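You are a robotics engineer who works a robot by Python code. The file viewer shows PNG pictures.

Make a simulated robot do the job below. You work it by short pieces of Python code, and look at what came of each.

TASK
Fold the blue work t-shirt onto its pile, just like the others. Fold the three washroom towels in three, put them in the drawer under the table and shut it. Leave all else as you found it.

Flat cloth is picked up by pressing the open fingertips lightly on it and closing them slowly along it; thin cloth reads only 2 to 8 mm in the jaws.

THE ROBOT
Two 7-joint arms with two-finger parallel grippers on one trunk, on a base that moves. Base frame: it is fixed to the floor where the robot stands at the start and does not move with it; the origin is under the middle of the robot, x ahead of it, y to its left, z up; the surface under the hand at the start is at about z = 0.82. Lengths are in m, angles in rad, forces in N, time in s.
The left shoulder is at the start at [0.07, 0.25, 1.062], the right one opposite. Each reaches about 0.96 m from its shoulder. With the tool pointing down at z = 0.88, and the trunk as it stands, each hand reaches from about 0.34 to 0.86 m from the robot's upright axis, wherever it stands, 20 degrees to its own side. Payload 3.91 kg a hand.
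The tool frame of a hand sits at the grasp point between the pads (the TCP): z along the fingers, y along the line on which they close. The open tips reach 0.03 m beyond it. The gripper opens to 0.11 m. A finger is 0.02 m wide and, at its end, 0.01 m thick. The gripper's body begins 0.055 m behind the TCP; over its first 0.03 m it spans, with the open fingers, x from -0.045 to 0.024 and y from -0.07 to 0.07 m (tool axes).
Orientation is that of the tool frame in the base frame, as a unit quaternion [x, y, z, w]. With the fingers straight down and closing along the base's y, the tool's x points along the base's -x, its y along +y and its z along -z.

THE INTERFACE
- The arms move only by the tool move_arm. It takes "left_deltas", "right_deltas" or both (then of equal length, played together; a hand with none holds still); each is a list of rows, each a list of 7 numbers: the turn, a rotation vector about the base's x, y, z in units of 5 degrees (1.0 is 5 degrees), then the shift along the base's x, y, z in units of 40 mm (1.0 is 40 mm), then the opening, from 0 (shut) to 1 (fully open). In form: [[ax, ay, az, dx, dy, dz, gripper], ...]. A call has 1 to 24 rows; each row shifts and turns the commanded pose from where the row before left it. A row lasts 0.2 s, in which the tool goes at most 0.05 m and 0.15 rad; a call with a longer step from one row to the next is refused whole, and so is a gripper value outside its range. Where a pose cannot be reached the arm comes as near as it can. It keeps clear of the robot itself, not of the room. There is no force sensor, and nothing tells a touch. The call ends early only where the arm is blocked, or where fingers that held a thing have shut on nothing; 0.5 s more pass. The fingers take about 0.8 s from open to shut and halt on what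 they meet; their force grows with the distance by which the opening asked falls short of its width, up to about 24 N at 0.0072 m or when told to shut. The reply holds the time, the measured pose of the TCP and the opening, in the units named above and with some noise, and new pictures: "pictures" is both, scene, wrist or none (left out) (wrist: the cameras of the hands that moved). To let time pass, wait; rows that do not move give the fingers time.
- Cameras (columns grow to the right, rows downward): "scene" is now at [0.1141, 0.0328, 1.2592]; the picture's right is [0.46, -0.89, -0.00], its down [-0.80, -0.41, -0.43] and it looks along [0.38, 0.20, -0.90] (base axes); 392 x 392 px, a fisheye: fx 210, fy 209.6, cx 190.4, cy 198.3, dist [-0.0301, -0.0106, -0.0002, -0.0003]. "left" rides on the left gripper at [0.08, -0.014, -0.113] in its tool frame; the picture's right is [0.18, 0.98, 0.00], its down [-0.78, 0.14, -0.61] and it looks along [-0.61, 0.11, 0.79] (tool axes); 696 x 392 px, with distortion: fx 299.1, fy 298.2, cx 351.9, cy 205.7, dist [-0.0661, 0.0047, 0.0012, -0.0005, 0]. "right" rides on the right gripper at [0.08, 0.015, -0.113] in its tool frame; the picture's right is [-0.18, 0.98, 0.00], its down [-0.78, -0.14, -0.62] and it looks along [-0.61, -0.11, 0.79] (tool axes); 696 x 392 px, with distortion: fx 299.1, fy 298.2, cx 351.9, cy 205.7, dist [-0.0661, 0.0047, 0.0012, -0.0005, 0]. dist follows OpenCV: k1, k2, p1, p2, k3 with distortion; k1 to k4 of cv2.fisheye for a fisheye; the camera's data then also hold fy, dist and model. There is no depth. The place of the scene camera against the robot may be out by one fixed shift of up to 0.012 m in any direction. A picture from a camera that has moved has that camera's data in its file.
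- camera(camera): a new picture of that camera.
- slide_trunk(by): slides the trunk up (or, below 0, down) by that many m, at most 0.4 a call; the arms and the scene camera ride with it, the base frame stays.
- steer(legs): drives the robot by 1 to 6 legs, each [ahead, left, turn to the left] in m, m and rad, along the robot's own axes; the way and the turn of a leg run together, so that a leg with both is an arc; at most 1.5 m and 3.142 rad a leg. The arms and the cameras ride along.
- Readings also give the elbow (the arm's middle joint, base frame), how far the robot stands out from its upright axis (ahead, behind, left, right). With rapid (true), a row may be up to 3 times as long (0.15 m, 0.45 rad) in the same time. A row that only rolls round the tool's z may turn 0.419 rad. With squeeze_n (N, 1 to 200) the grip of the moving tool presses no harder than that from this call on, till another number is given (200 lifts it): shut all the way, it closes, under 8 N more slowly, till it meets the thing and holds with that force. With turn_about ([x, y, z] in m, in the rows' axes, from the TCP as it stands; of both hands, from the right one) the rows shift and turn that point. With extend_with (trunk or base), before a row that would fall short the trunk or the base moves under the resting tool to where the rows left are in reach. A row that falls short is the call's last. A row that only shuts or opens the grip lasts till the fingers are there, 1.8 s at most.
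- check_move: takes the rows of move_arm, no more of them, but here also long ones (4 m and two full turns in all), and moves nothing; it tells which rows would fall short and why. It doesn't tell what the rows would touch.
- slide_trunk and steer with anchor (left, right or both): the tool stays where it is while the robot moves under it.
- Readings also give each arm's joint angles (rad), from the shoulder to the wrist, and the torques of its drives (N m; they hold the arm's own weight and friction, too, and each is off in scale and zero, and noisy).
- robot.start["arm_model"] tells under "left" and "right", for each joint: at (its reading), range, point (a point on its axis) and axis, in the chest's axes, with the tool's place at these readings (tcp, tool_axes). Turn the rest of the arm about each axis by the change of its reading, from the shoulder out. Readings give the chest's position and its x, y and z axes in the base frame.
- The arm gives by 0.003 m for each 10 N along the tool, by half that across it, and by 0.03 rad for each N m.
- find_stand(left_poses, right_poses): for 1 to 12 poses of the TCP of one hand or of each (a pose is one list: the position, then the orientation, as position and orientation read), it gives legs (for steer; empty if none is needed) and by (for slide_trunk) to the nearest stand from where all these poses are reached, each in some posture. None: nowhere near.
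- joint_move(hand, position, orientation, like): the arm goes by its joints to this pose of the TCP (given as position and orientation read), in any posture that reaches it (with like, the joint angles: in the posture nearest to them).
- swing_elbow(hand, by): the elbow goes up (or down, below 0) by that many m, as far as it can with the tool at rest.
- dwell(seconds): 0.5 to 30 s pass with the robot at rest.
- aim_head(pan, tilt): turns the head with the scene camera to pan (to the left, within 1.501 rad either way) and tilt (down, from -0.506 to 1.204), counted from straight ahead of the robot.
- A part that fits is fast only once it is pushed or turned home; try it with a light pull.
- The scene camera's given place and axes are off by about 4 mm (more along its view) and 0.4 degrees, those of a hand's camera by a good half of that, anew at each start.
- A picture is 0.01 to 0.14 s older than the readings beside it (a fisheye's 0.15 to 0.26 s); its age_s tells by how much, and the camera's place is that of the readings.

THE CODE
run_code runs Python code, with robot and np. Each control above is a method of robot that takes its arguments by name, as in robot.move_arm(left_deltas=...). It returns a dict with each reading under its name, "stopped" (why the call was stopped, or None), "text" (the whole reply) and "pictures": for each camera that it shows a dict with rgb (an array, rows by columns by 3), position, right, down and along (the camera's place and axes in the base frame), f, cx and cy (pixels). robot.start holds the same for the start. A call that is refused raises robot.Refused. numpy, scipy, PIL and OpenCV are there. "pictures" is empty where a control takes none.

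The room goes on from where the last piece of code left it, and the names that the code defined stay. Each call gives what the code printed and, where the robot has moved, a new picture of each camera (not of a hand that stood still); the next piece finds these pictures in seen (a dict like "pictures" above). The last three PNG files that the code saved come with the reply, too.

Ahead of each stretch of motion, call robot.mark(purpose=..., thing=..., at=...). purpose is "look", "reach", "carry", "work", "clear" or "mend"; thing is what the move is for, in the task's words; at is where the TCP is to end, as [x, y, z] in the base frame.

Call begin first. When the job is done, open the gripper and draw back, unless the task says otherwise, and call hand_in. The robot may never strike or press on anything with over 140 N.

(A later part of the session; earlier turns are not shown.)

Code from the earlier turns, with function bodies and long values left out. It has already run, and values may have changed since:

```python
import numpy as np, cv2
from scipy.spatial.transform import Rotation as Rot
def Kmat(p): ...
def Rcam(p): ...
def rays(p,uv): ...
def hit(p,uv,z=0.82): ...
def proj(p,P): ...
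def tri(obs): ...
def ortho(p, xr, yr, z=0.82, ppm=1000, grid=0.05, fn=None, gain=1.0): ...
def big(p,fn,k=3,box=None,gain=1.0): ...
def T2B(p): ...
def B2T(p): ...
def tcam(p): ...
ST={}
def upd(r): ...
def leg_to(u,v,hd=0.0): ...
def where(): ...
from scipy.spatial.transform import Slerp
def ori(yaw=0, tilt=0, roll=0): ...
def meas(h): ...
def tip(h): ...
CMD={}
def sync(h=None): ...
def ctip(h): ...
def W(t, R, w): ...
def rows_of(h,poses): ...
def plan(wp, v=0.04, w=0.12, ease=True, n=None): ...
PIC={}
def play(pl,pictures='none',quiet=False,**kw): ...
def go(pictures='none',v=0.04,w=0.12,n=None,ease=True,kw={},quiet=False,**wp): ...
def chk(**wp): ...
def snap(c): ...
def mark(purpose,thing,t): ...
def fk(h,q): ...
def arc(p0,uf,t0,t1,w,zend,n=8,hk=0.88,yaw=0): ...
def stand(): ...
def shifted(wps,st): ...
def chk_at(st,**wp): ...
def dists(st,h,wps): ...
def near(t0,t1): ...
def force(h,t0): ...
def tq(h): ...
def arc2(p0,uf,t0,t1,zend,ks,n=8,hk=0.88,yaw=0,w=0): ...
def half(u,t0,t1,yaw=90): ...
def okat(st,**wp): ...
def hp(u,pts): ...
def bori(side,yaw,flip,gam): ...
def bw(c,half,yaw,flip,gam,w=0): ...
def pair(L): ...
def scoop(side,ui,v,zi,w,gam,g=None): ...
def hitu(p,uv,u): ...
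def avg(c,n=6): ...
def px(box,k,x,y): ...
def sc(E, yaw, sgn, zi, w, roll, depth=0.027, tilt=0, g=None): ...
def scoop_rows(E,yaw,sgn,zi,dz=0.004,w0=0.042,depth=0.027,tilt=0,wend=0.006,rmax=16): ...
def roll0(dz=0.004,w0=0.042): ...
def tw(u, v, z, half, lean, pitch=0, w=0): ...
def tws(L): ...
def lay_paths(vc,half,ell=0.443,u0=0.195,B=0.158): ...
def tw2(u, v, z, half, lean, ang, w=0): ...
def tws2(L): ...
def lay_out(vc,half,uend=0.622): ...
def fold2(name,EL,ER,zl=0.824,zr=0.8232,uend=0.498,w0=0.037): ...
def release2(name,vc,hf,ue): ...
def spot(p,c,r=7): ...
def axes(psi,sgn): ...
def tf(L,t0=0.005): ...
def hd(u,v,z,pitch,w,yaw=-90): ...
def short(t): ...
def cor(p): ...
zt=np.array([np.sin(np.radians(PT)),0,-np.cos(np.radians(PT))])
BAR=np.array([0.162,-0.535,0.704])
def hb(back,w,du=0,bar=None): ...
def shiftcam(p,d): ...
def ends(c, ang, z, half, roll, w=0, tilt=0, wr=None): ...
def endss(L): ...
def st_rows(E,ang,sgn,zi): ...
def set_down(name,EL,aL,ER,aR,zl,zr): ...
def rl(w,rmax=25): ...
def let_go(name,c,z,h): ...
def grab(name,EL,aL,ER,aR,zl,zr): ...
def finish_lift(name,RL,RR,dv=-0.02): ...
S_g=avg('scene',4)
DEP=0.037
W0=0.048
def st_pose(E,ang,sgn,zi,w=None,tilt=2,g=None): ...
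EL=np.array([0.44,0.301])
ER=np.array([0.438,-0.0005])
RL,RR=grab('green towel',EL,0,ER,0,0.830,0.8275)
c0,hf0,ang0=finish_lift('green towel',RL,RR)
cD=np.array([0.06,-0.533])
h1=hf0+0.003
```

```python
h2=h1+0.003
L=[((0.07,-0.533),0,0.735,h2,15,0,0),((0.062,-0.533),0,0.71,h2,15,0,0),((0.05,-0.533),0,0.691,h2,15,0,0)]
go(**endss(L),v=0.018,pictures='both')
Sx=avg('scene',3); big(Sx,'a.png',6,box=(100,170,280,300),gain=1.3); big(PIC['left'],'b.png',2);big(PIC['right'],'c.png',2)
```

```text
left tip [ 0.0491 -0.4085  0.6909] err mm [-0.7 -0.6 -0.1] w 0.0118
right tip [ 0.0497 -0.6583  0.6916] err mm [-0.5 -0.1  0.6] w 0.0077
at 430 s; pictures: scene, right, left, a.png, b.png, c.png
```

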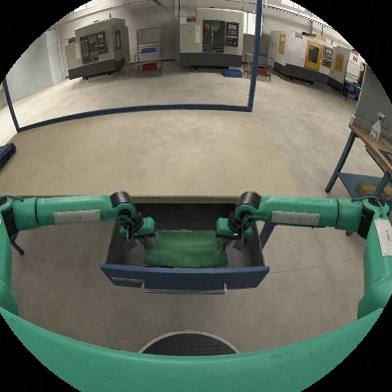

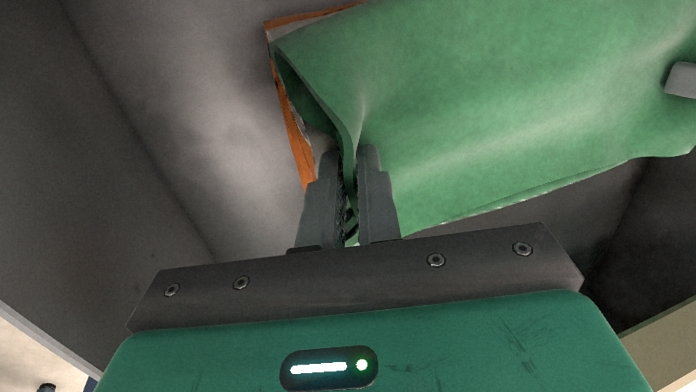

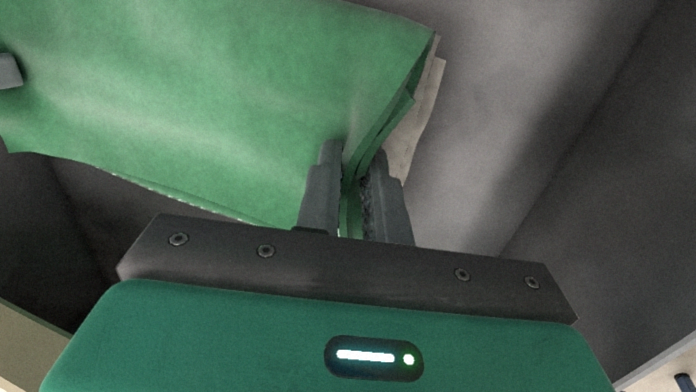

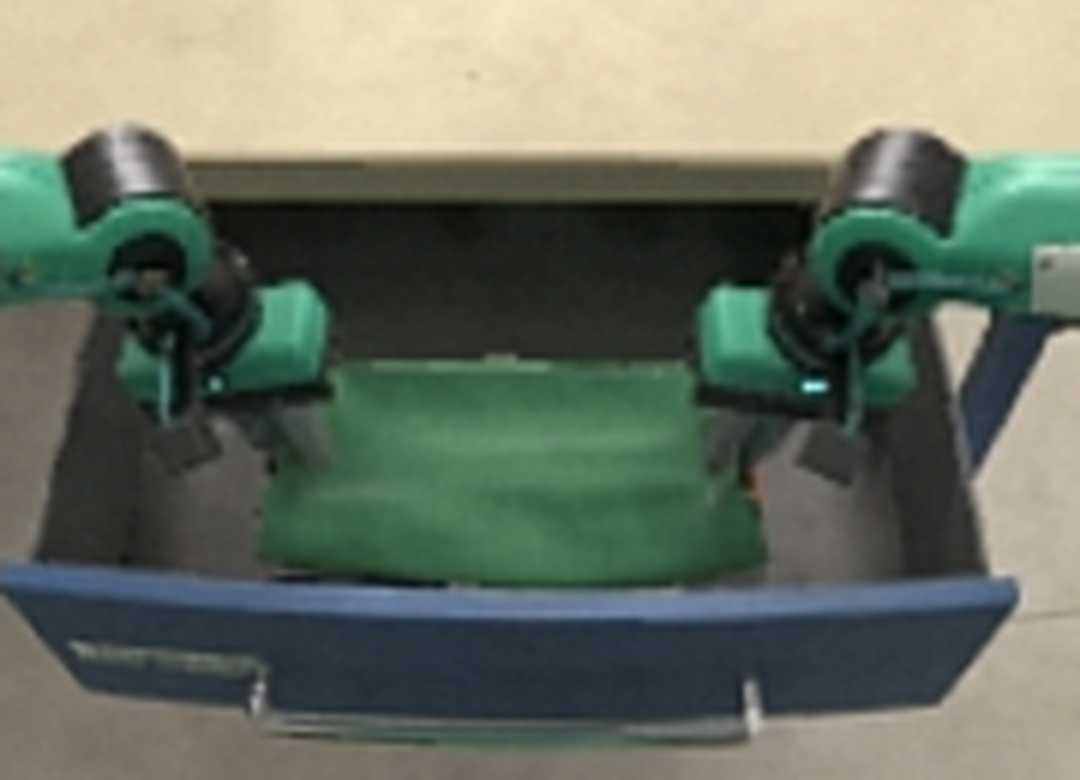

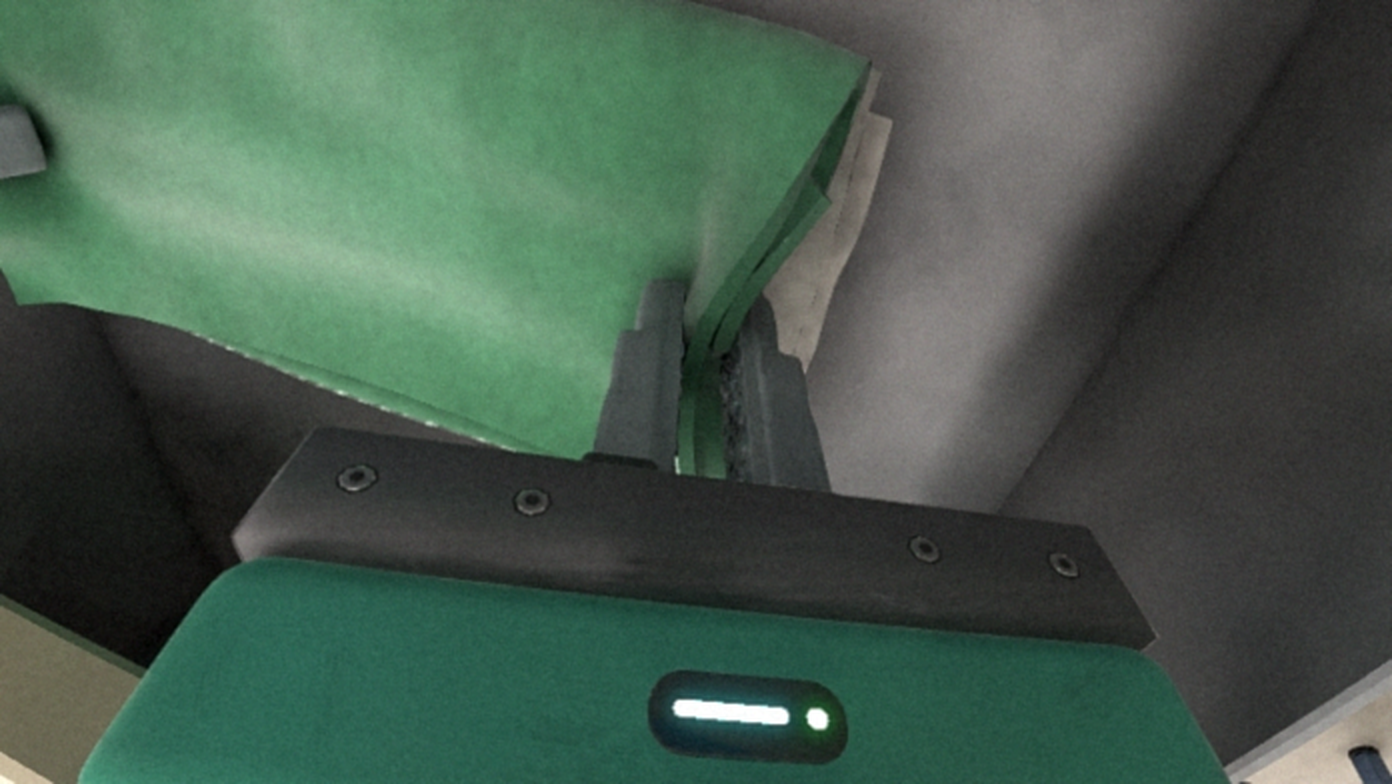

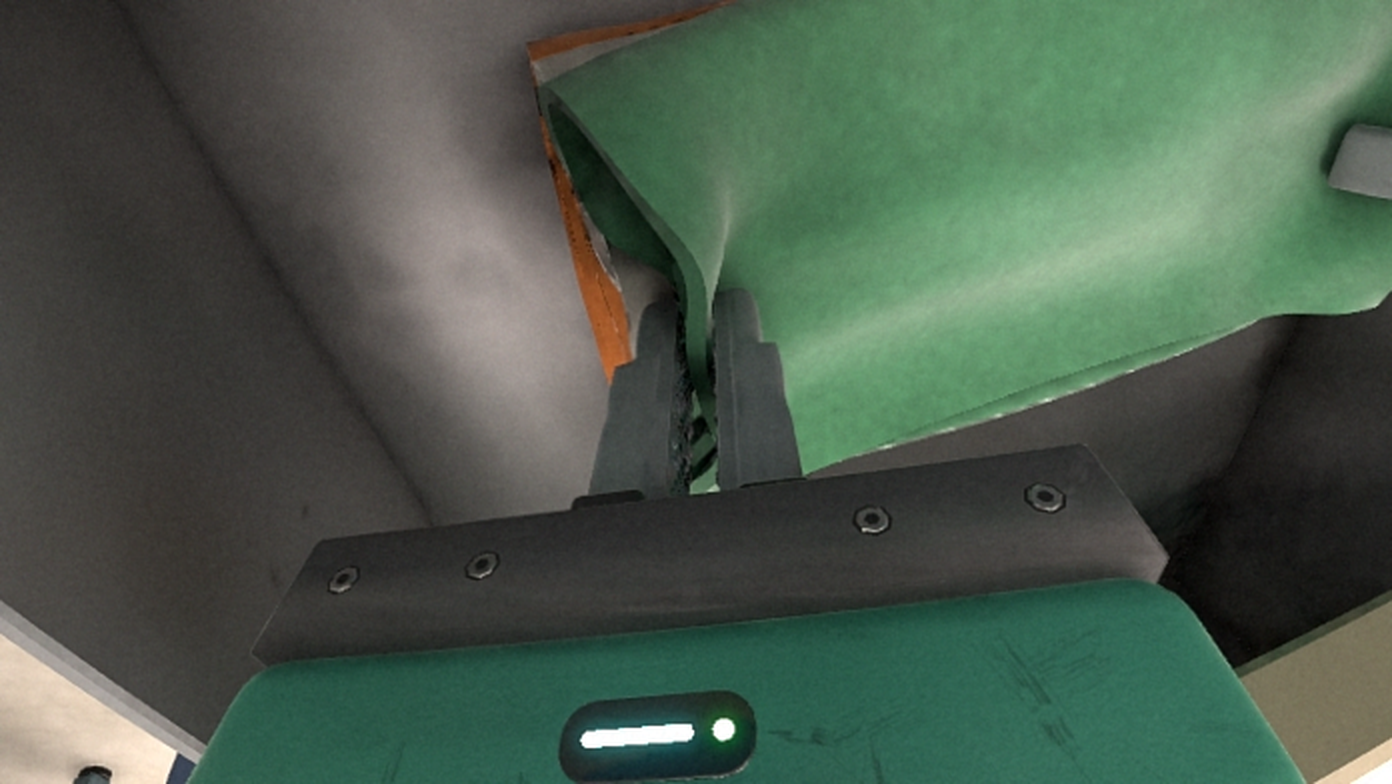

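```python
c=(0.061,-0.533)
go(**endss([(c,0,0.691,h2-0.001,15,0,0)]),n=2,quiet=True)
mark('clear','green towel',[0.05,-0.385,0.88])
z=0.691;h=h2-0.001
go(**endss([(c,0,z+0.001,h+0.006,12,0.026,0),(c,0,z+0.003,h+0.014,10,0.042,0)]),n=3,ease=False,quiet=True)
go(**endss([(c,0,z+0.045,h+0.017,7,0.044,0),((0.04,-0.533),0,0.85,h+0.024,6,0.04,0)]),v=0.028,pictures='both')
Sx=avg('scene',4); big(Sx,'a.png',6,box=(100,170,280,300),gain=1.3); GL=avg('left',3);GR=avg('right',3); big(GL,'b.png',2);big(GR,'c.png',2)
```

```text
left tip [ 0.0401 -0.3855  0.8502] err mm [ 0.  -0.6  0.2] w 0.0419
right tip [ 0.0403 -0.6807  0.8498] err mm [ 0.3  0.3 -0.2] w 0.0407
at 435 s; pictures: scene, right, left, a.png, b.png, c.png
```

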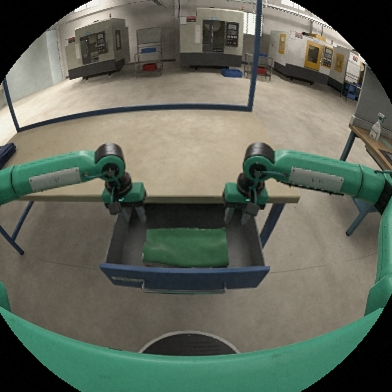

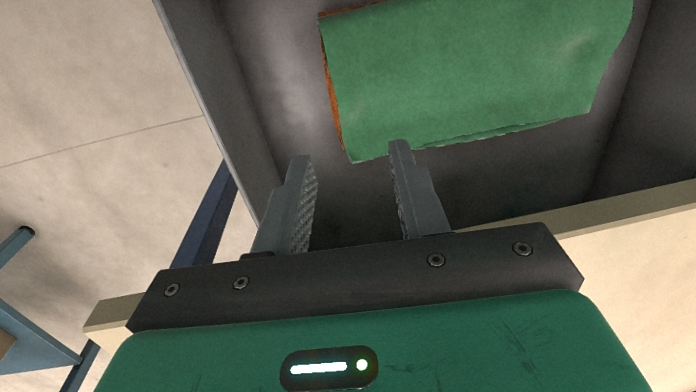

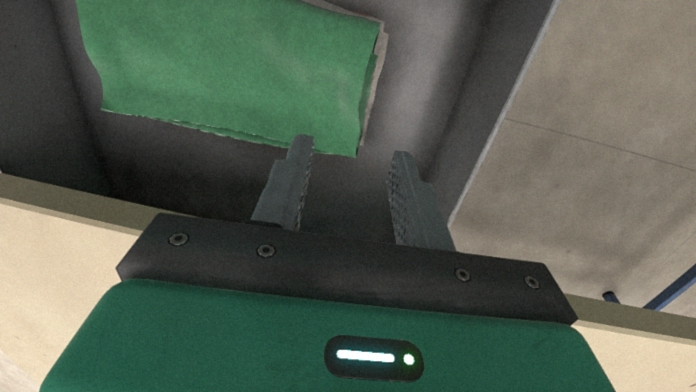

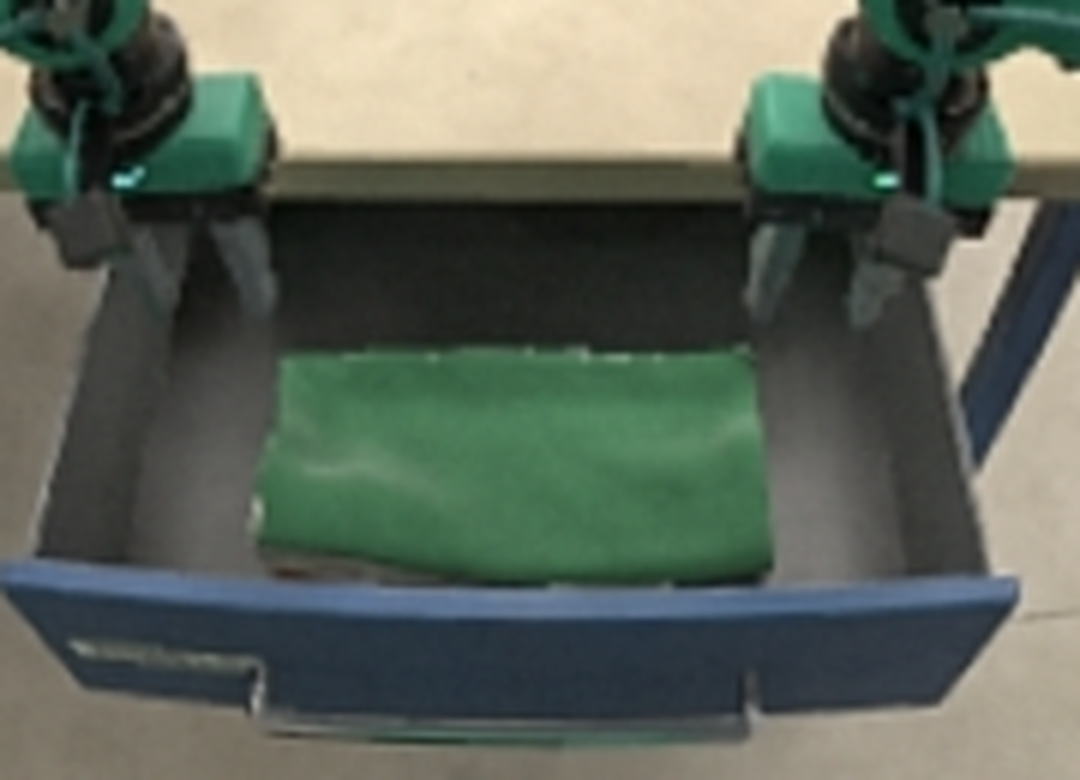

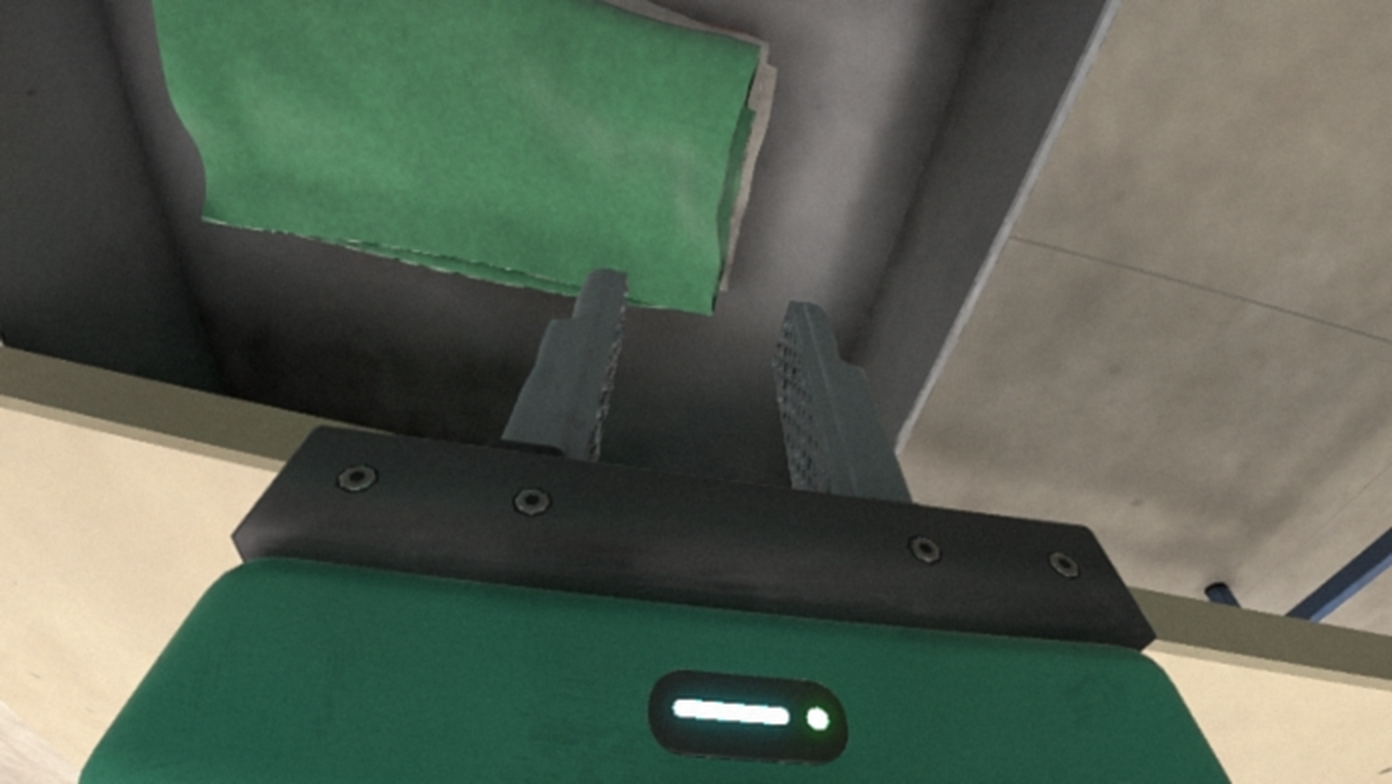

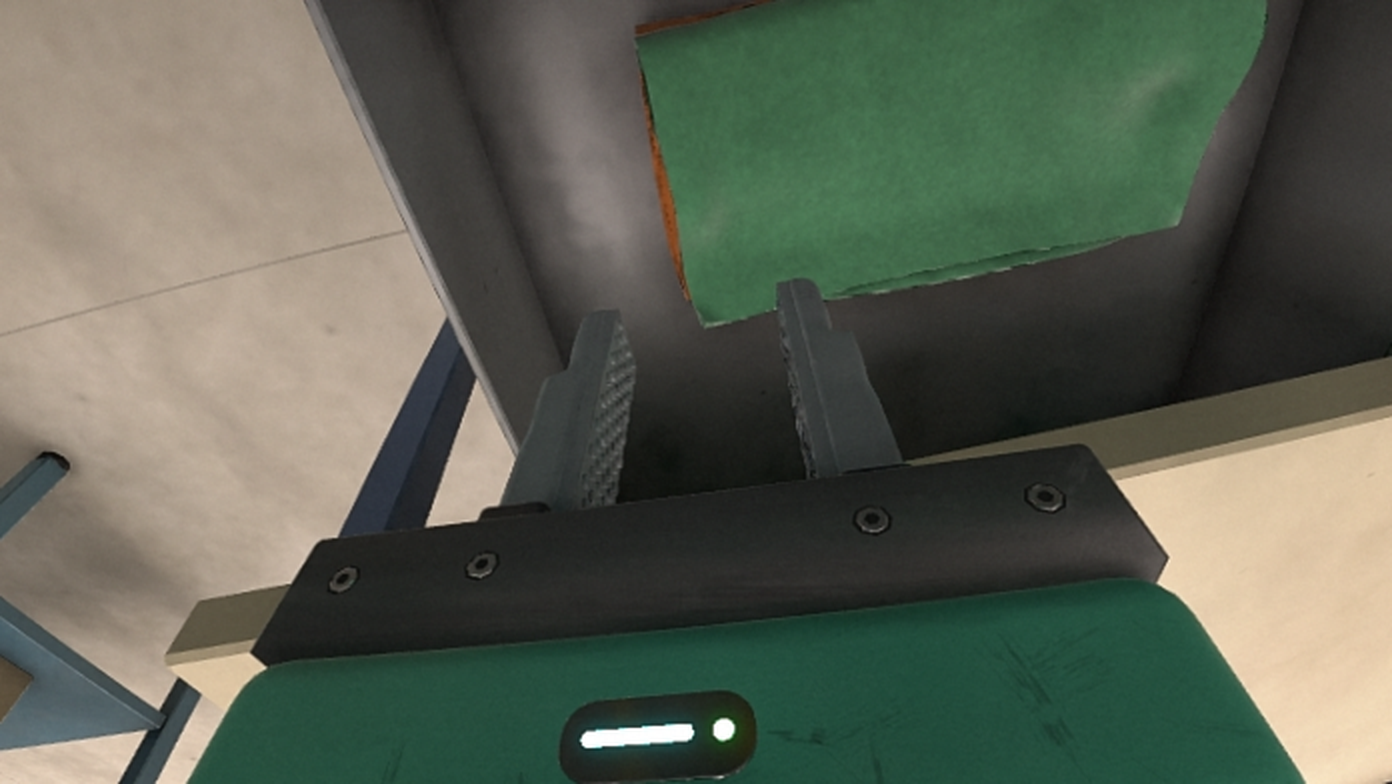

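```python
print(tri([(GL,(356,157)),(GR,(590,112))]),tri([(GL,(101.5,109)),(GR,(352.5,163.5))]))
print(tri([(GL,(379,22.5)),(cor(Sx),(100+262/6-.5,170+545/6-.5))]),tri([(GR,(318.5,20)),(cor(Sx),(100+772/6-.5,170+565/6-.5))]))
print('bar',np.round(hit(cor(Sx),[(100+258/6-.5,170+722/6-.5),(100+750/6-.5,170+730/6-.5)],0.703),3))
du=-0.2868
cand=[W([-0.04,-0.64,0.865],Rot.from_euler('y',-2,degrees=True)*ori(-45,0),0.036),W([-0.105,-0.59,0.83],Rot.from_euler('y',-12,degrees=True)*ori(-80,0),0.033),hd(-0.14,-0.545,0.76,32,0.03),hb(0.034,0.028,du)]
pl,Rl,gl=CMD['left']; hl=W([0.03,-0.30,0.95],ori(0,0),0.05); sl=Slerp([0,1],Rot.concatenate([Rl,hl[1]]))
wl=[(pl+(hl[0]-pl)*f,sl(f),gl) for f in (0.55,0.9,0.98)]+[hl]
P=plan(dict(left=wl,right=cand)); n=len(P['left']); idx=np.unique(np.linspace(0,n-1,min(n,19)).round().astype(int))
r=chk(left=[P['left'][i] for i in idx]+[hl]*5,right=[P['right'][i] for i in idx]+[hb(0,0.028,du),hb(0,0,-0.2),hb(0,0,-0.1),hb(0,0,0.008),hb(0.06,0.03,0)])
if 'every row' in r['text']:
    mark('reach','drawer',BAR-zt*0.015+np.array([du,0,0]))
    go(left=wl,right=cand,v=0.04,pictures='both')
    HR5=avg('right',2); big(HR5,'a.png',2); where()
```

```text
(array([ 0.13006427, -0.38361873,  0.68179876]), [0.0028969775820908536, 0.0028969775820907877]) (array([ 0.12258715, -0.67928375,  0.70361711]), [0.0021744373947476035, 0.00217443739474765])
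(array([-0.01489894, -0.38938563,  0.69852134]), [0.0005040884346282558, 0.000504088434628192]) (array([-0.01554076, -0.6830246 ,  0.68083782]), [0.0002243940925528928, 0.0002243940925529977])
bar [[-0.125 -0.401  0.703]
 [-0.126 -0.659  0.703]]
every row is in reach
left tip [ 0.0297 -0.2995  0.95  ] err mm [-0.5  0.6 -0. ] w 0.049
right tip [-0.1398 -0.5353  0.713 ] err mm [ 0.2 -0.2 -0.6] w 0.0288
base T [-0.486 -0.546] 0.01 chest z 1.1169 t 439.8
left [ 0.0295 -0.2994  0.98  ] w 0.049 z [ 0. -0. -1.] y [-0.  1. -0.] q [ 1.77  0.93 -1.66  2.02 -1.44  1.58 -2.06] elb [-0.17  0.01  1.17]
right [-0.1637 -0.5352  0.7311] w 0.0288 z [ 0.8 -0.  -0.6] y [0.6 0.  0.8] q [ 1.35 -0.18 -2.39  2.2  -2.69  1.96  1.09] elb [-0.04 -0.71  1.02]
at 440 s; pictures: scene, right, left, a.png
```

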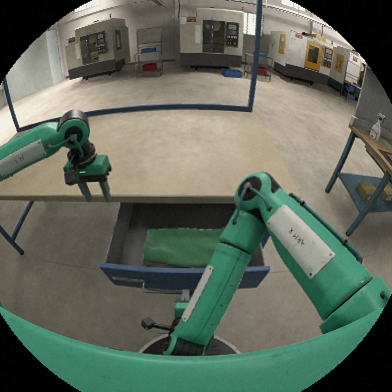

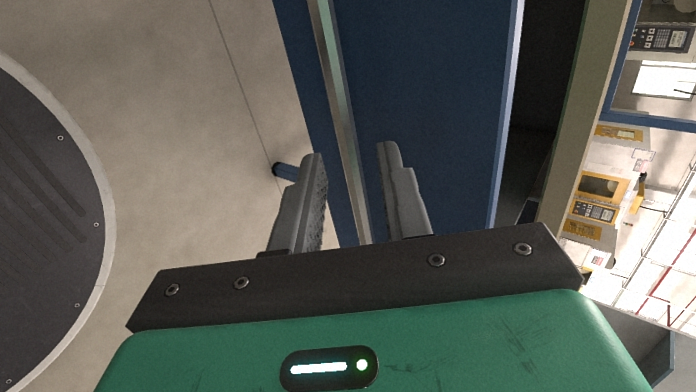

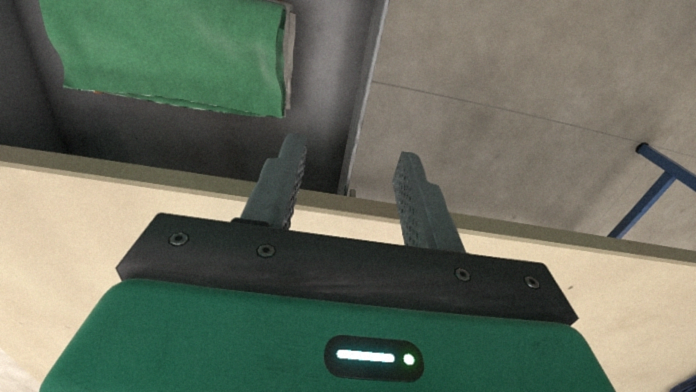

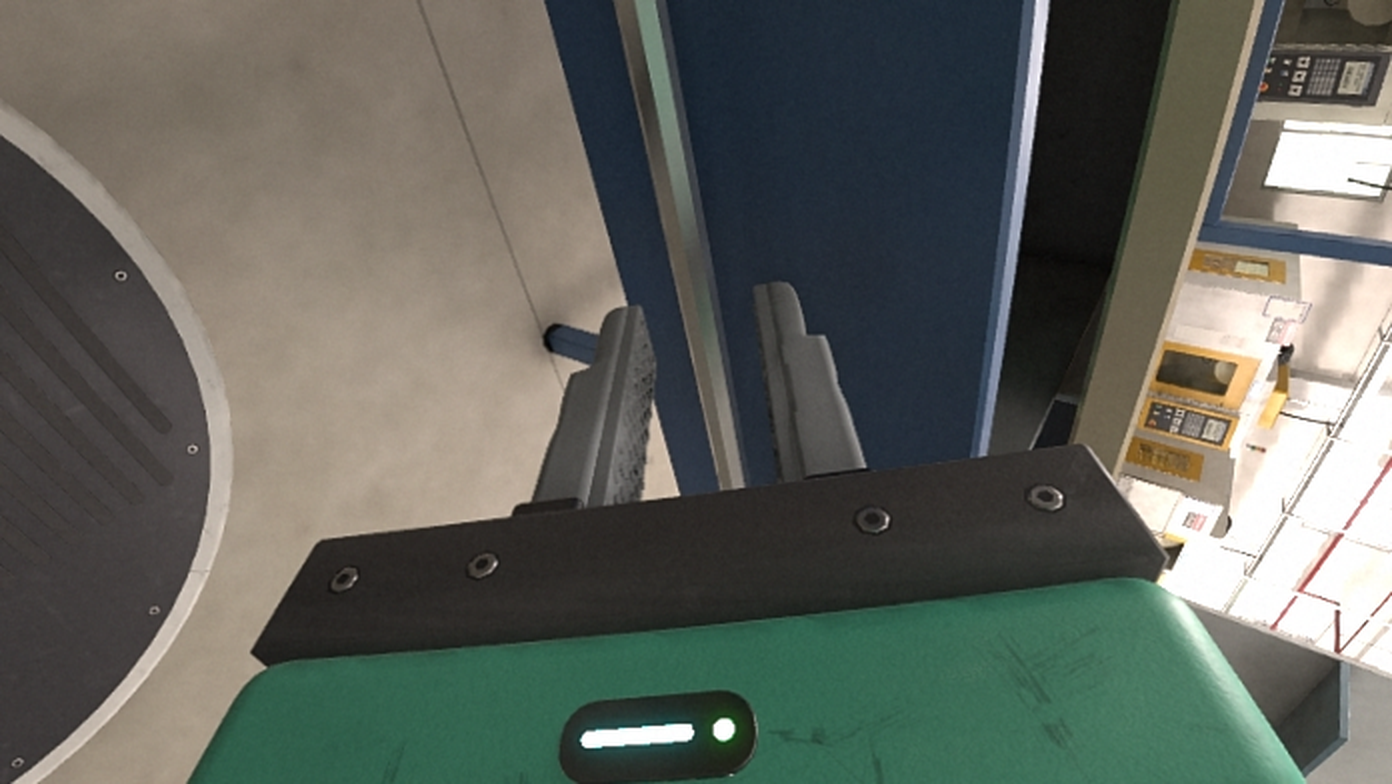

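```python
go(right=[hb(0,0.028,du)],v=0.018,quiet=True)
mark('work','drawer',BAR-zt*0.015)
play({'right':[hb(0,0,du)]*2})
if ST['right_grip_width']>0.008:
    go(right=[hb(0,0,-0.025)],v=0.028,pictures='both')
    big(avg('left',2),'b.png',2)
    go(right=[hb(0,0,0.009)],v=0.009,pictures='both')
    HR6=avg('right',2); big(HR6,'a.png',2); where()
```

```text
right tip [-0.1143 -0.5351  0.6915] err mm [-1.4 -0.1 -1.6] w 0.0118
right tip [ 0.1438 -0.5379  0.694 ] err mm [-5.  -2.6  0.9] w 0.0118
right tip [ 0.1724 -0.538   0.6944] err mm [-10.4  -2.6   1.3] w 0.0119
base T [-0.486 -0.546] 0.01 chest z 1.112 t 445.6
left [ 0.0277 -0.3004  0.9813] w 0.049 z [ 0.01 -0.   -1.  ] y [-0.  1. -0.] q [ 1.77  0.93 -1.66  2.01 -1.43  1.59 -2.07] elb [-0.17  0.02  1.16]
right [ 0.1486 -0.5376  0.7126] w 0.0119 z [ 0.79 -0.01 -0.61] y [ 0.61 -0.    0.79] q [ 1.58  0.01 -2.4   1.61 -2.66  1.14  0.73] elb [-0.01 -0.78  1.1 ]
at 446 s; pictures: scene, right, b.png, a.png
```

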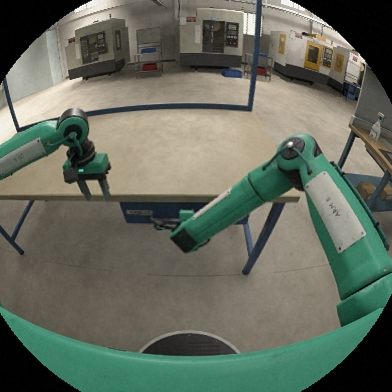

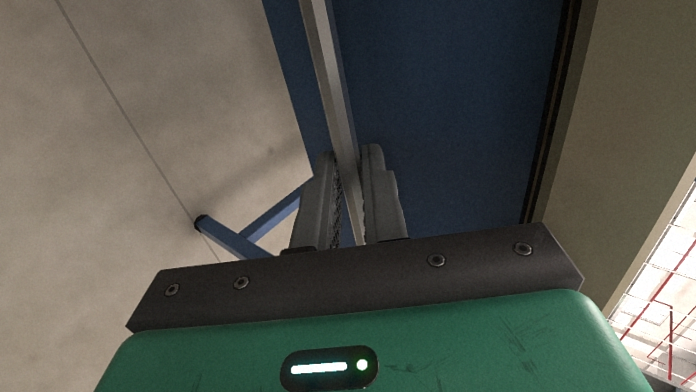

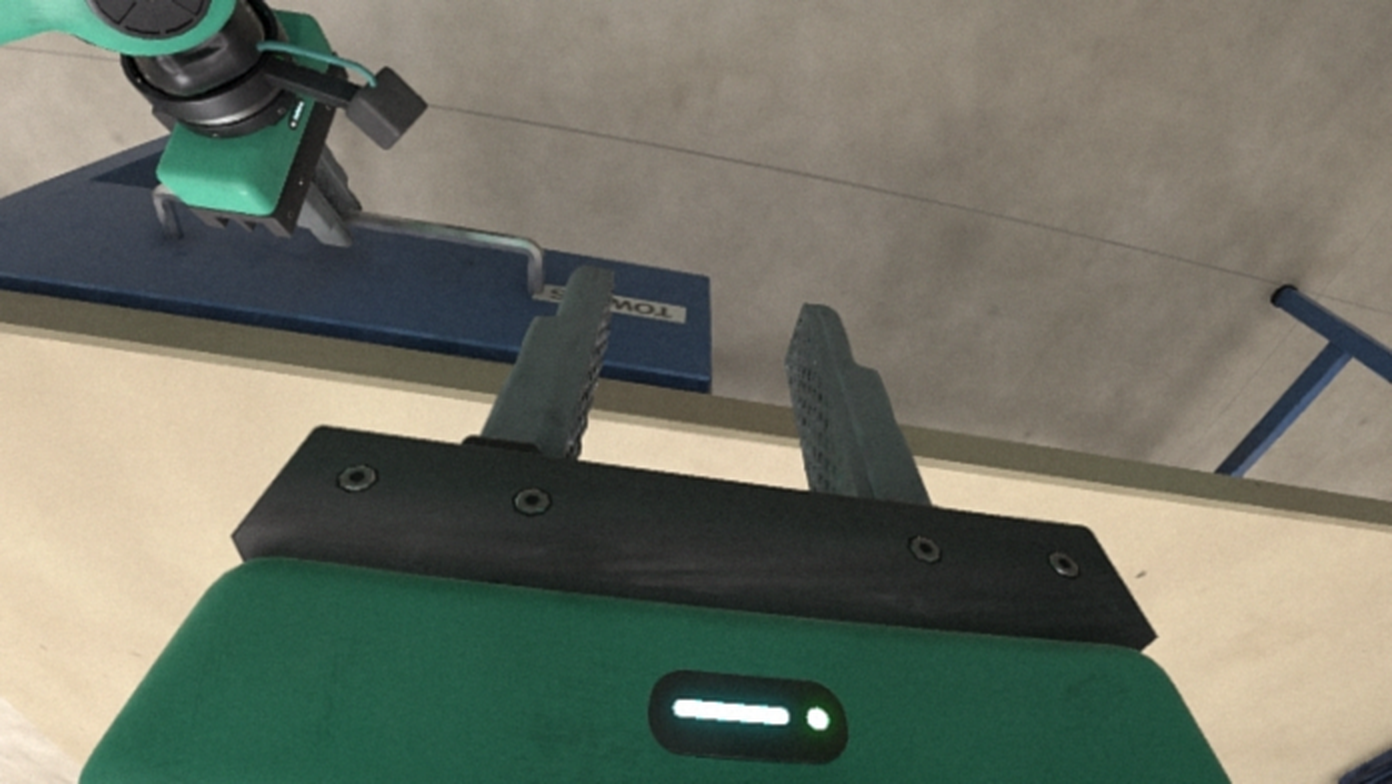

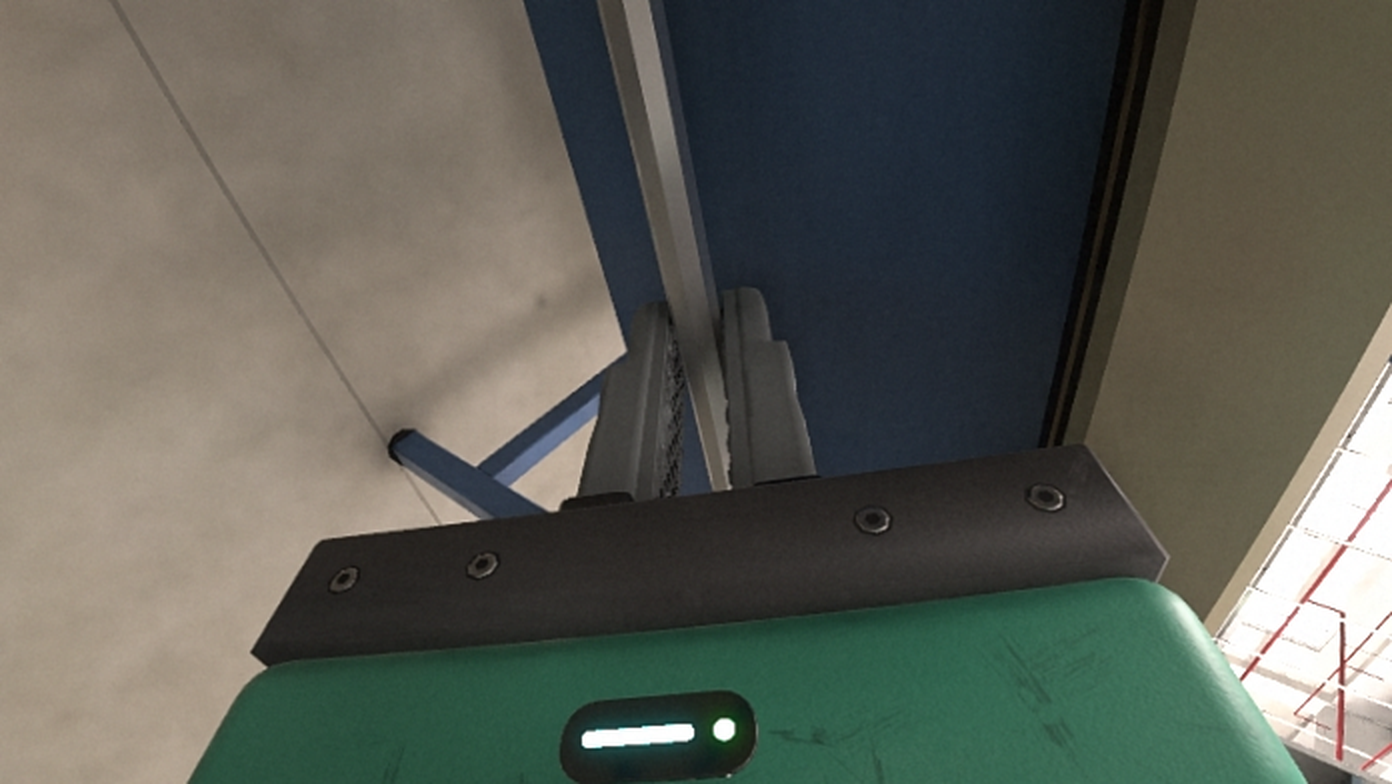

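```python
mark('clear','drawer',[0.01,-0.68,0.88])
play({'right':[hb(0,0.026,0.0)]*2},quiet=True)
go(right=[hb(0.05,0.03,0),W([0.07,-0.58,0.78],Rot.from_euler('y',-40,degrees=True)*ori(-90,0),0.05),W([0.02,-0.68,0.86],Rot.from_euler('y',-22,degrees=True)*ori(-85,-5),0.07)],v=0.035,pictures='both')
S_f=avg('scene',6); FL=avg('left',3); FR=avg('right',3); where()
big(S_f,'a.png',2.5,gain=1.2); big(S_f,'b.png',7,box=(110,190,280,280),gain=1.6); big(FL,'c.png',2)
print(np.round(proj(FL,[[0.162,-0.403,0.704],[0.162,-0.661,0.704],[0.193,-0.272,0.632]]),1)*2)
print((np.round(proj(cor(S_f),[[0.162,-0.403,0.704],[0.162,-0.661,0.704]]),1)+.5-[110,190])*7)
```

```text
right tip [ 0.0202 -0.6796  0.8599] err mm [ 0.2  0.5 -0.1] w 0.0685
base T [-0.486 -0.546] 0.01 chest z 1.1191 t 448.9
left [ 0.0297 -0.3     0.9801] w 0.049 z [ 0. -0. -1.] y [-0.  1. -0.] q [ 1.76  0.94 -1.66  2.02 -1.44  1.58 -2.06] elb [-0.17  0.02  1.17]
right [ 0.0092 -0.6821  0.8877] w 0.0685 z [ 0.37  0.08 -0.93] y [0.92 0.09 0.37] q [ 1.96  0.66 -2.18  2.26 -1.99  1.02  0.05] elb [-0.11 -1.03  1.23]
[[532.  288. ]
 [171.6 234. ]
 [703.8 307.2]]
[[301.  213.5]
 [765.8 216.3]]
at 449 s; pictures: scene, right, a.png, b.png, c.png
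```

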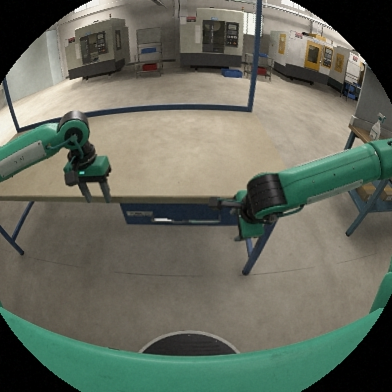

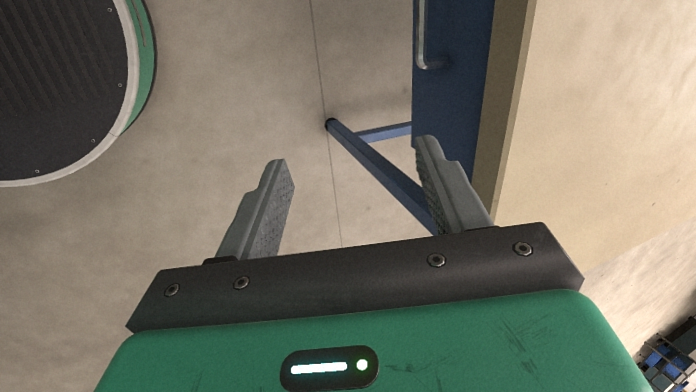

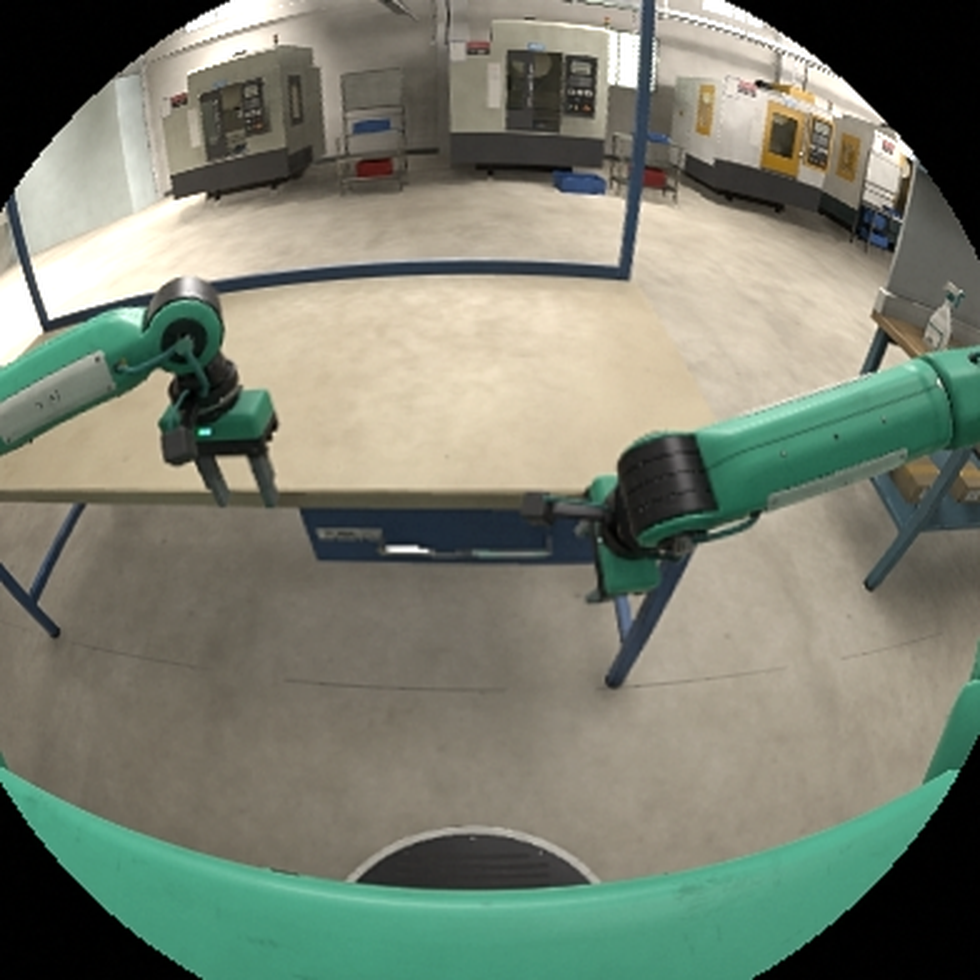

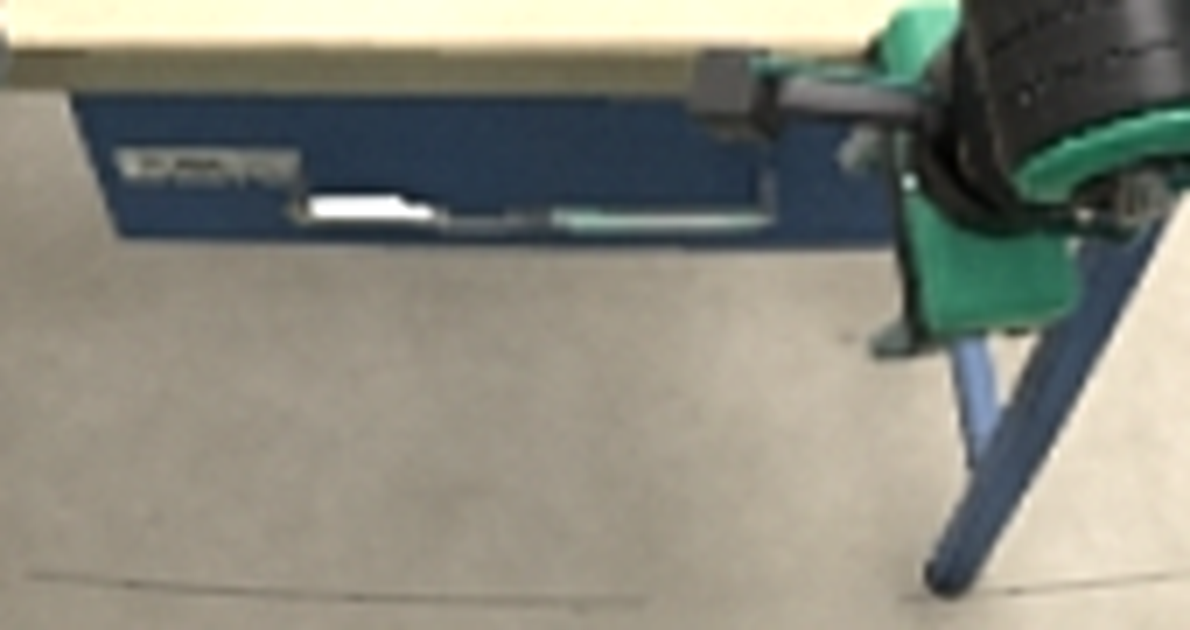

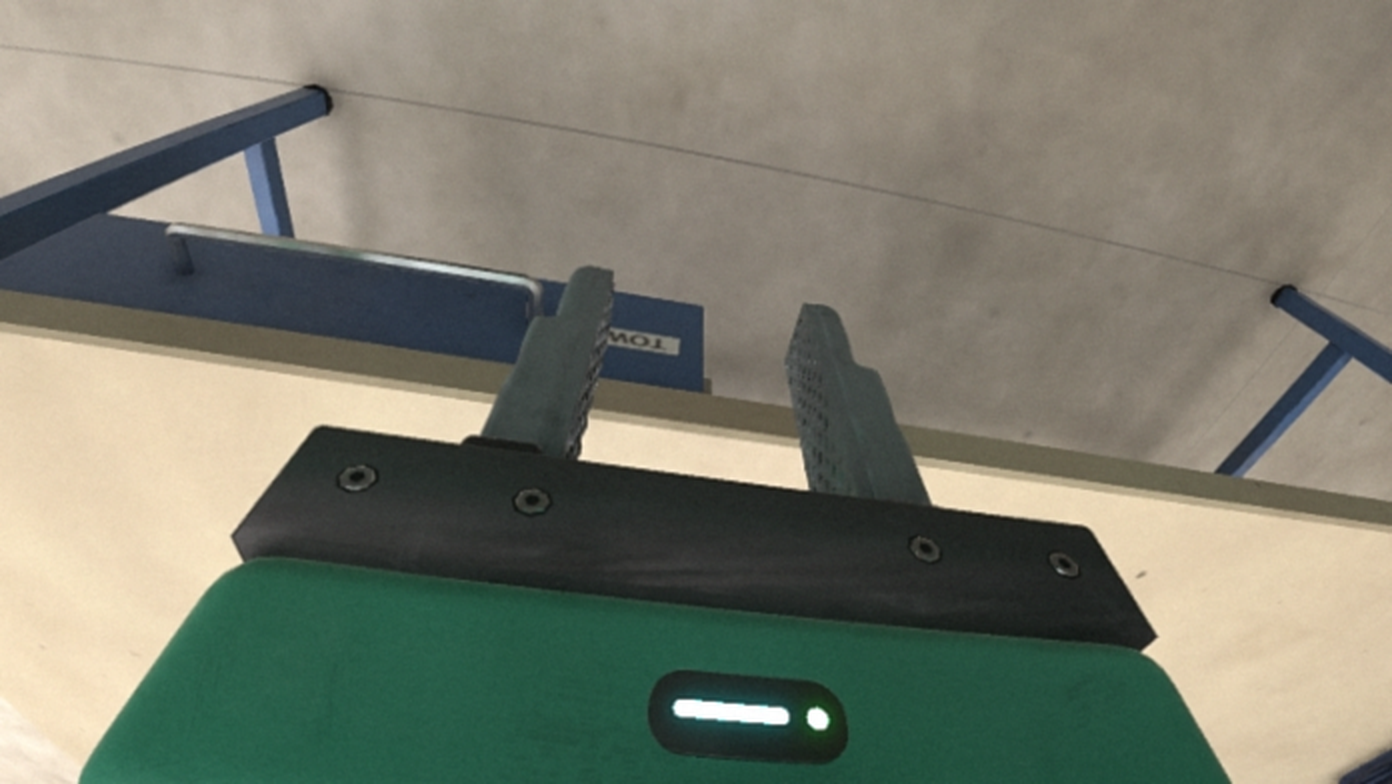

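```python
big(S_g,'a.png',10,box=(0,130,100,220),gain=2.0)
print(np.round(hit(FL,[(533/2,286/2),(172/2,231/2)],0.704),4))
```

```text
[[ 0.1603 -0.4022  0.704 ]
 [ 0.1595 -0.6598  0.704 ]]
at 449 s; pictures: a.png
```

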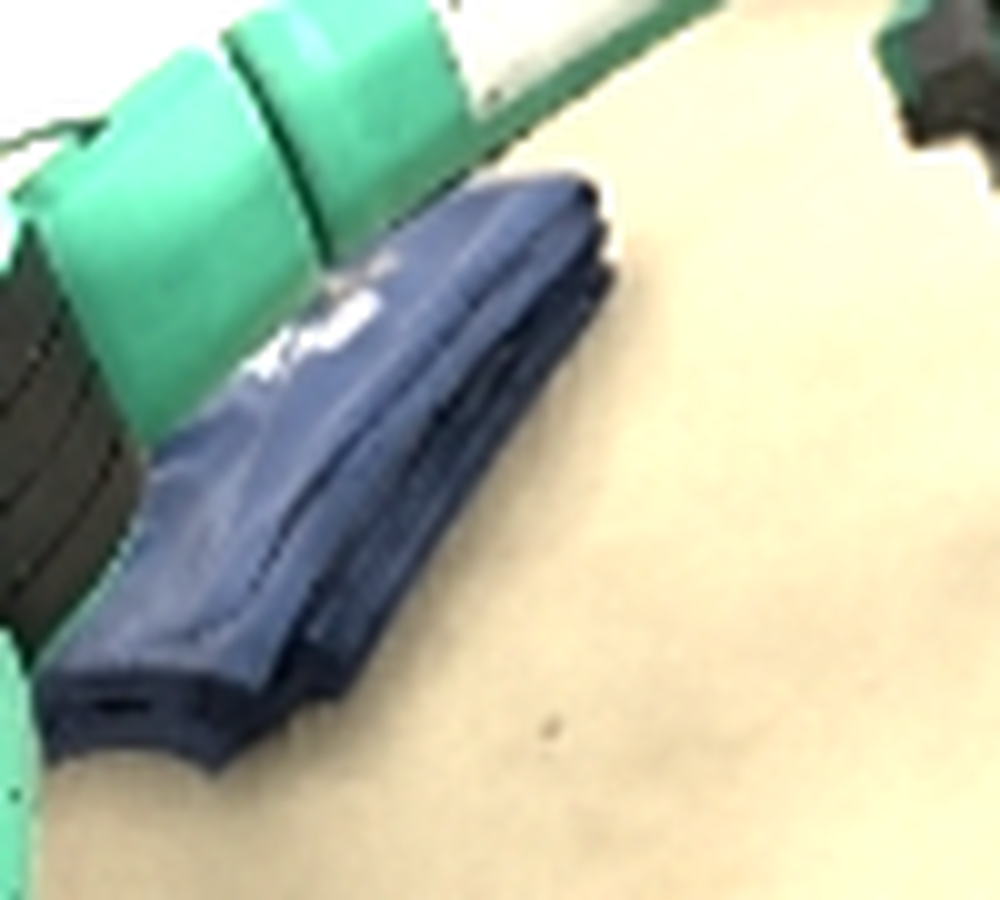

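Request:
hand_in()

```text
Handed in.
```

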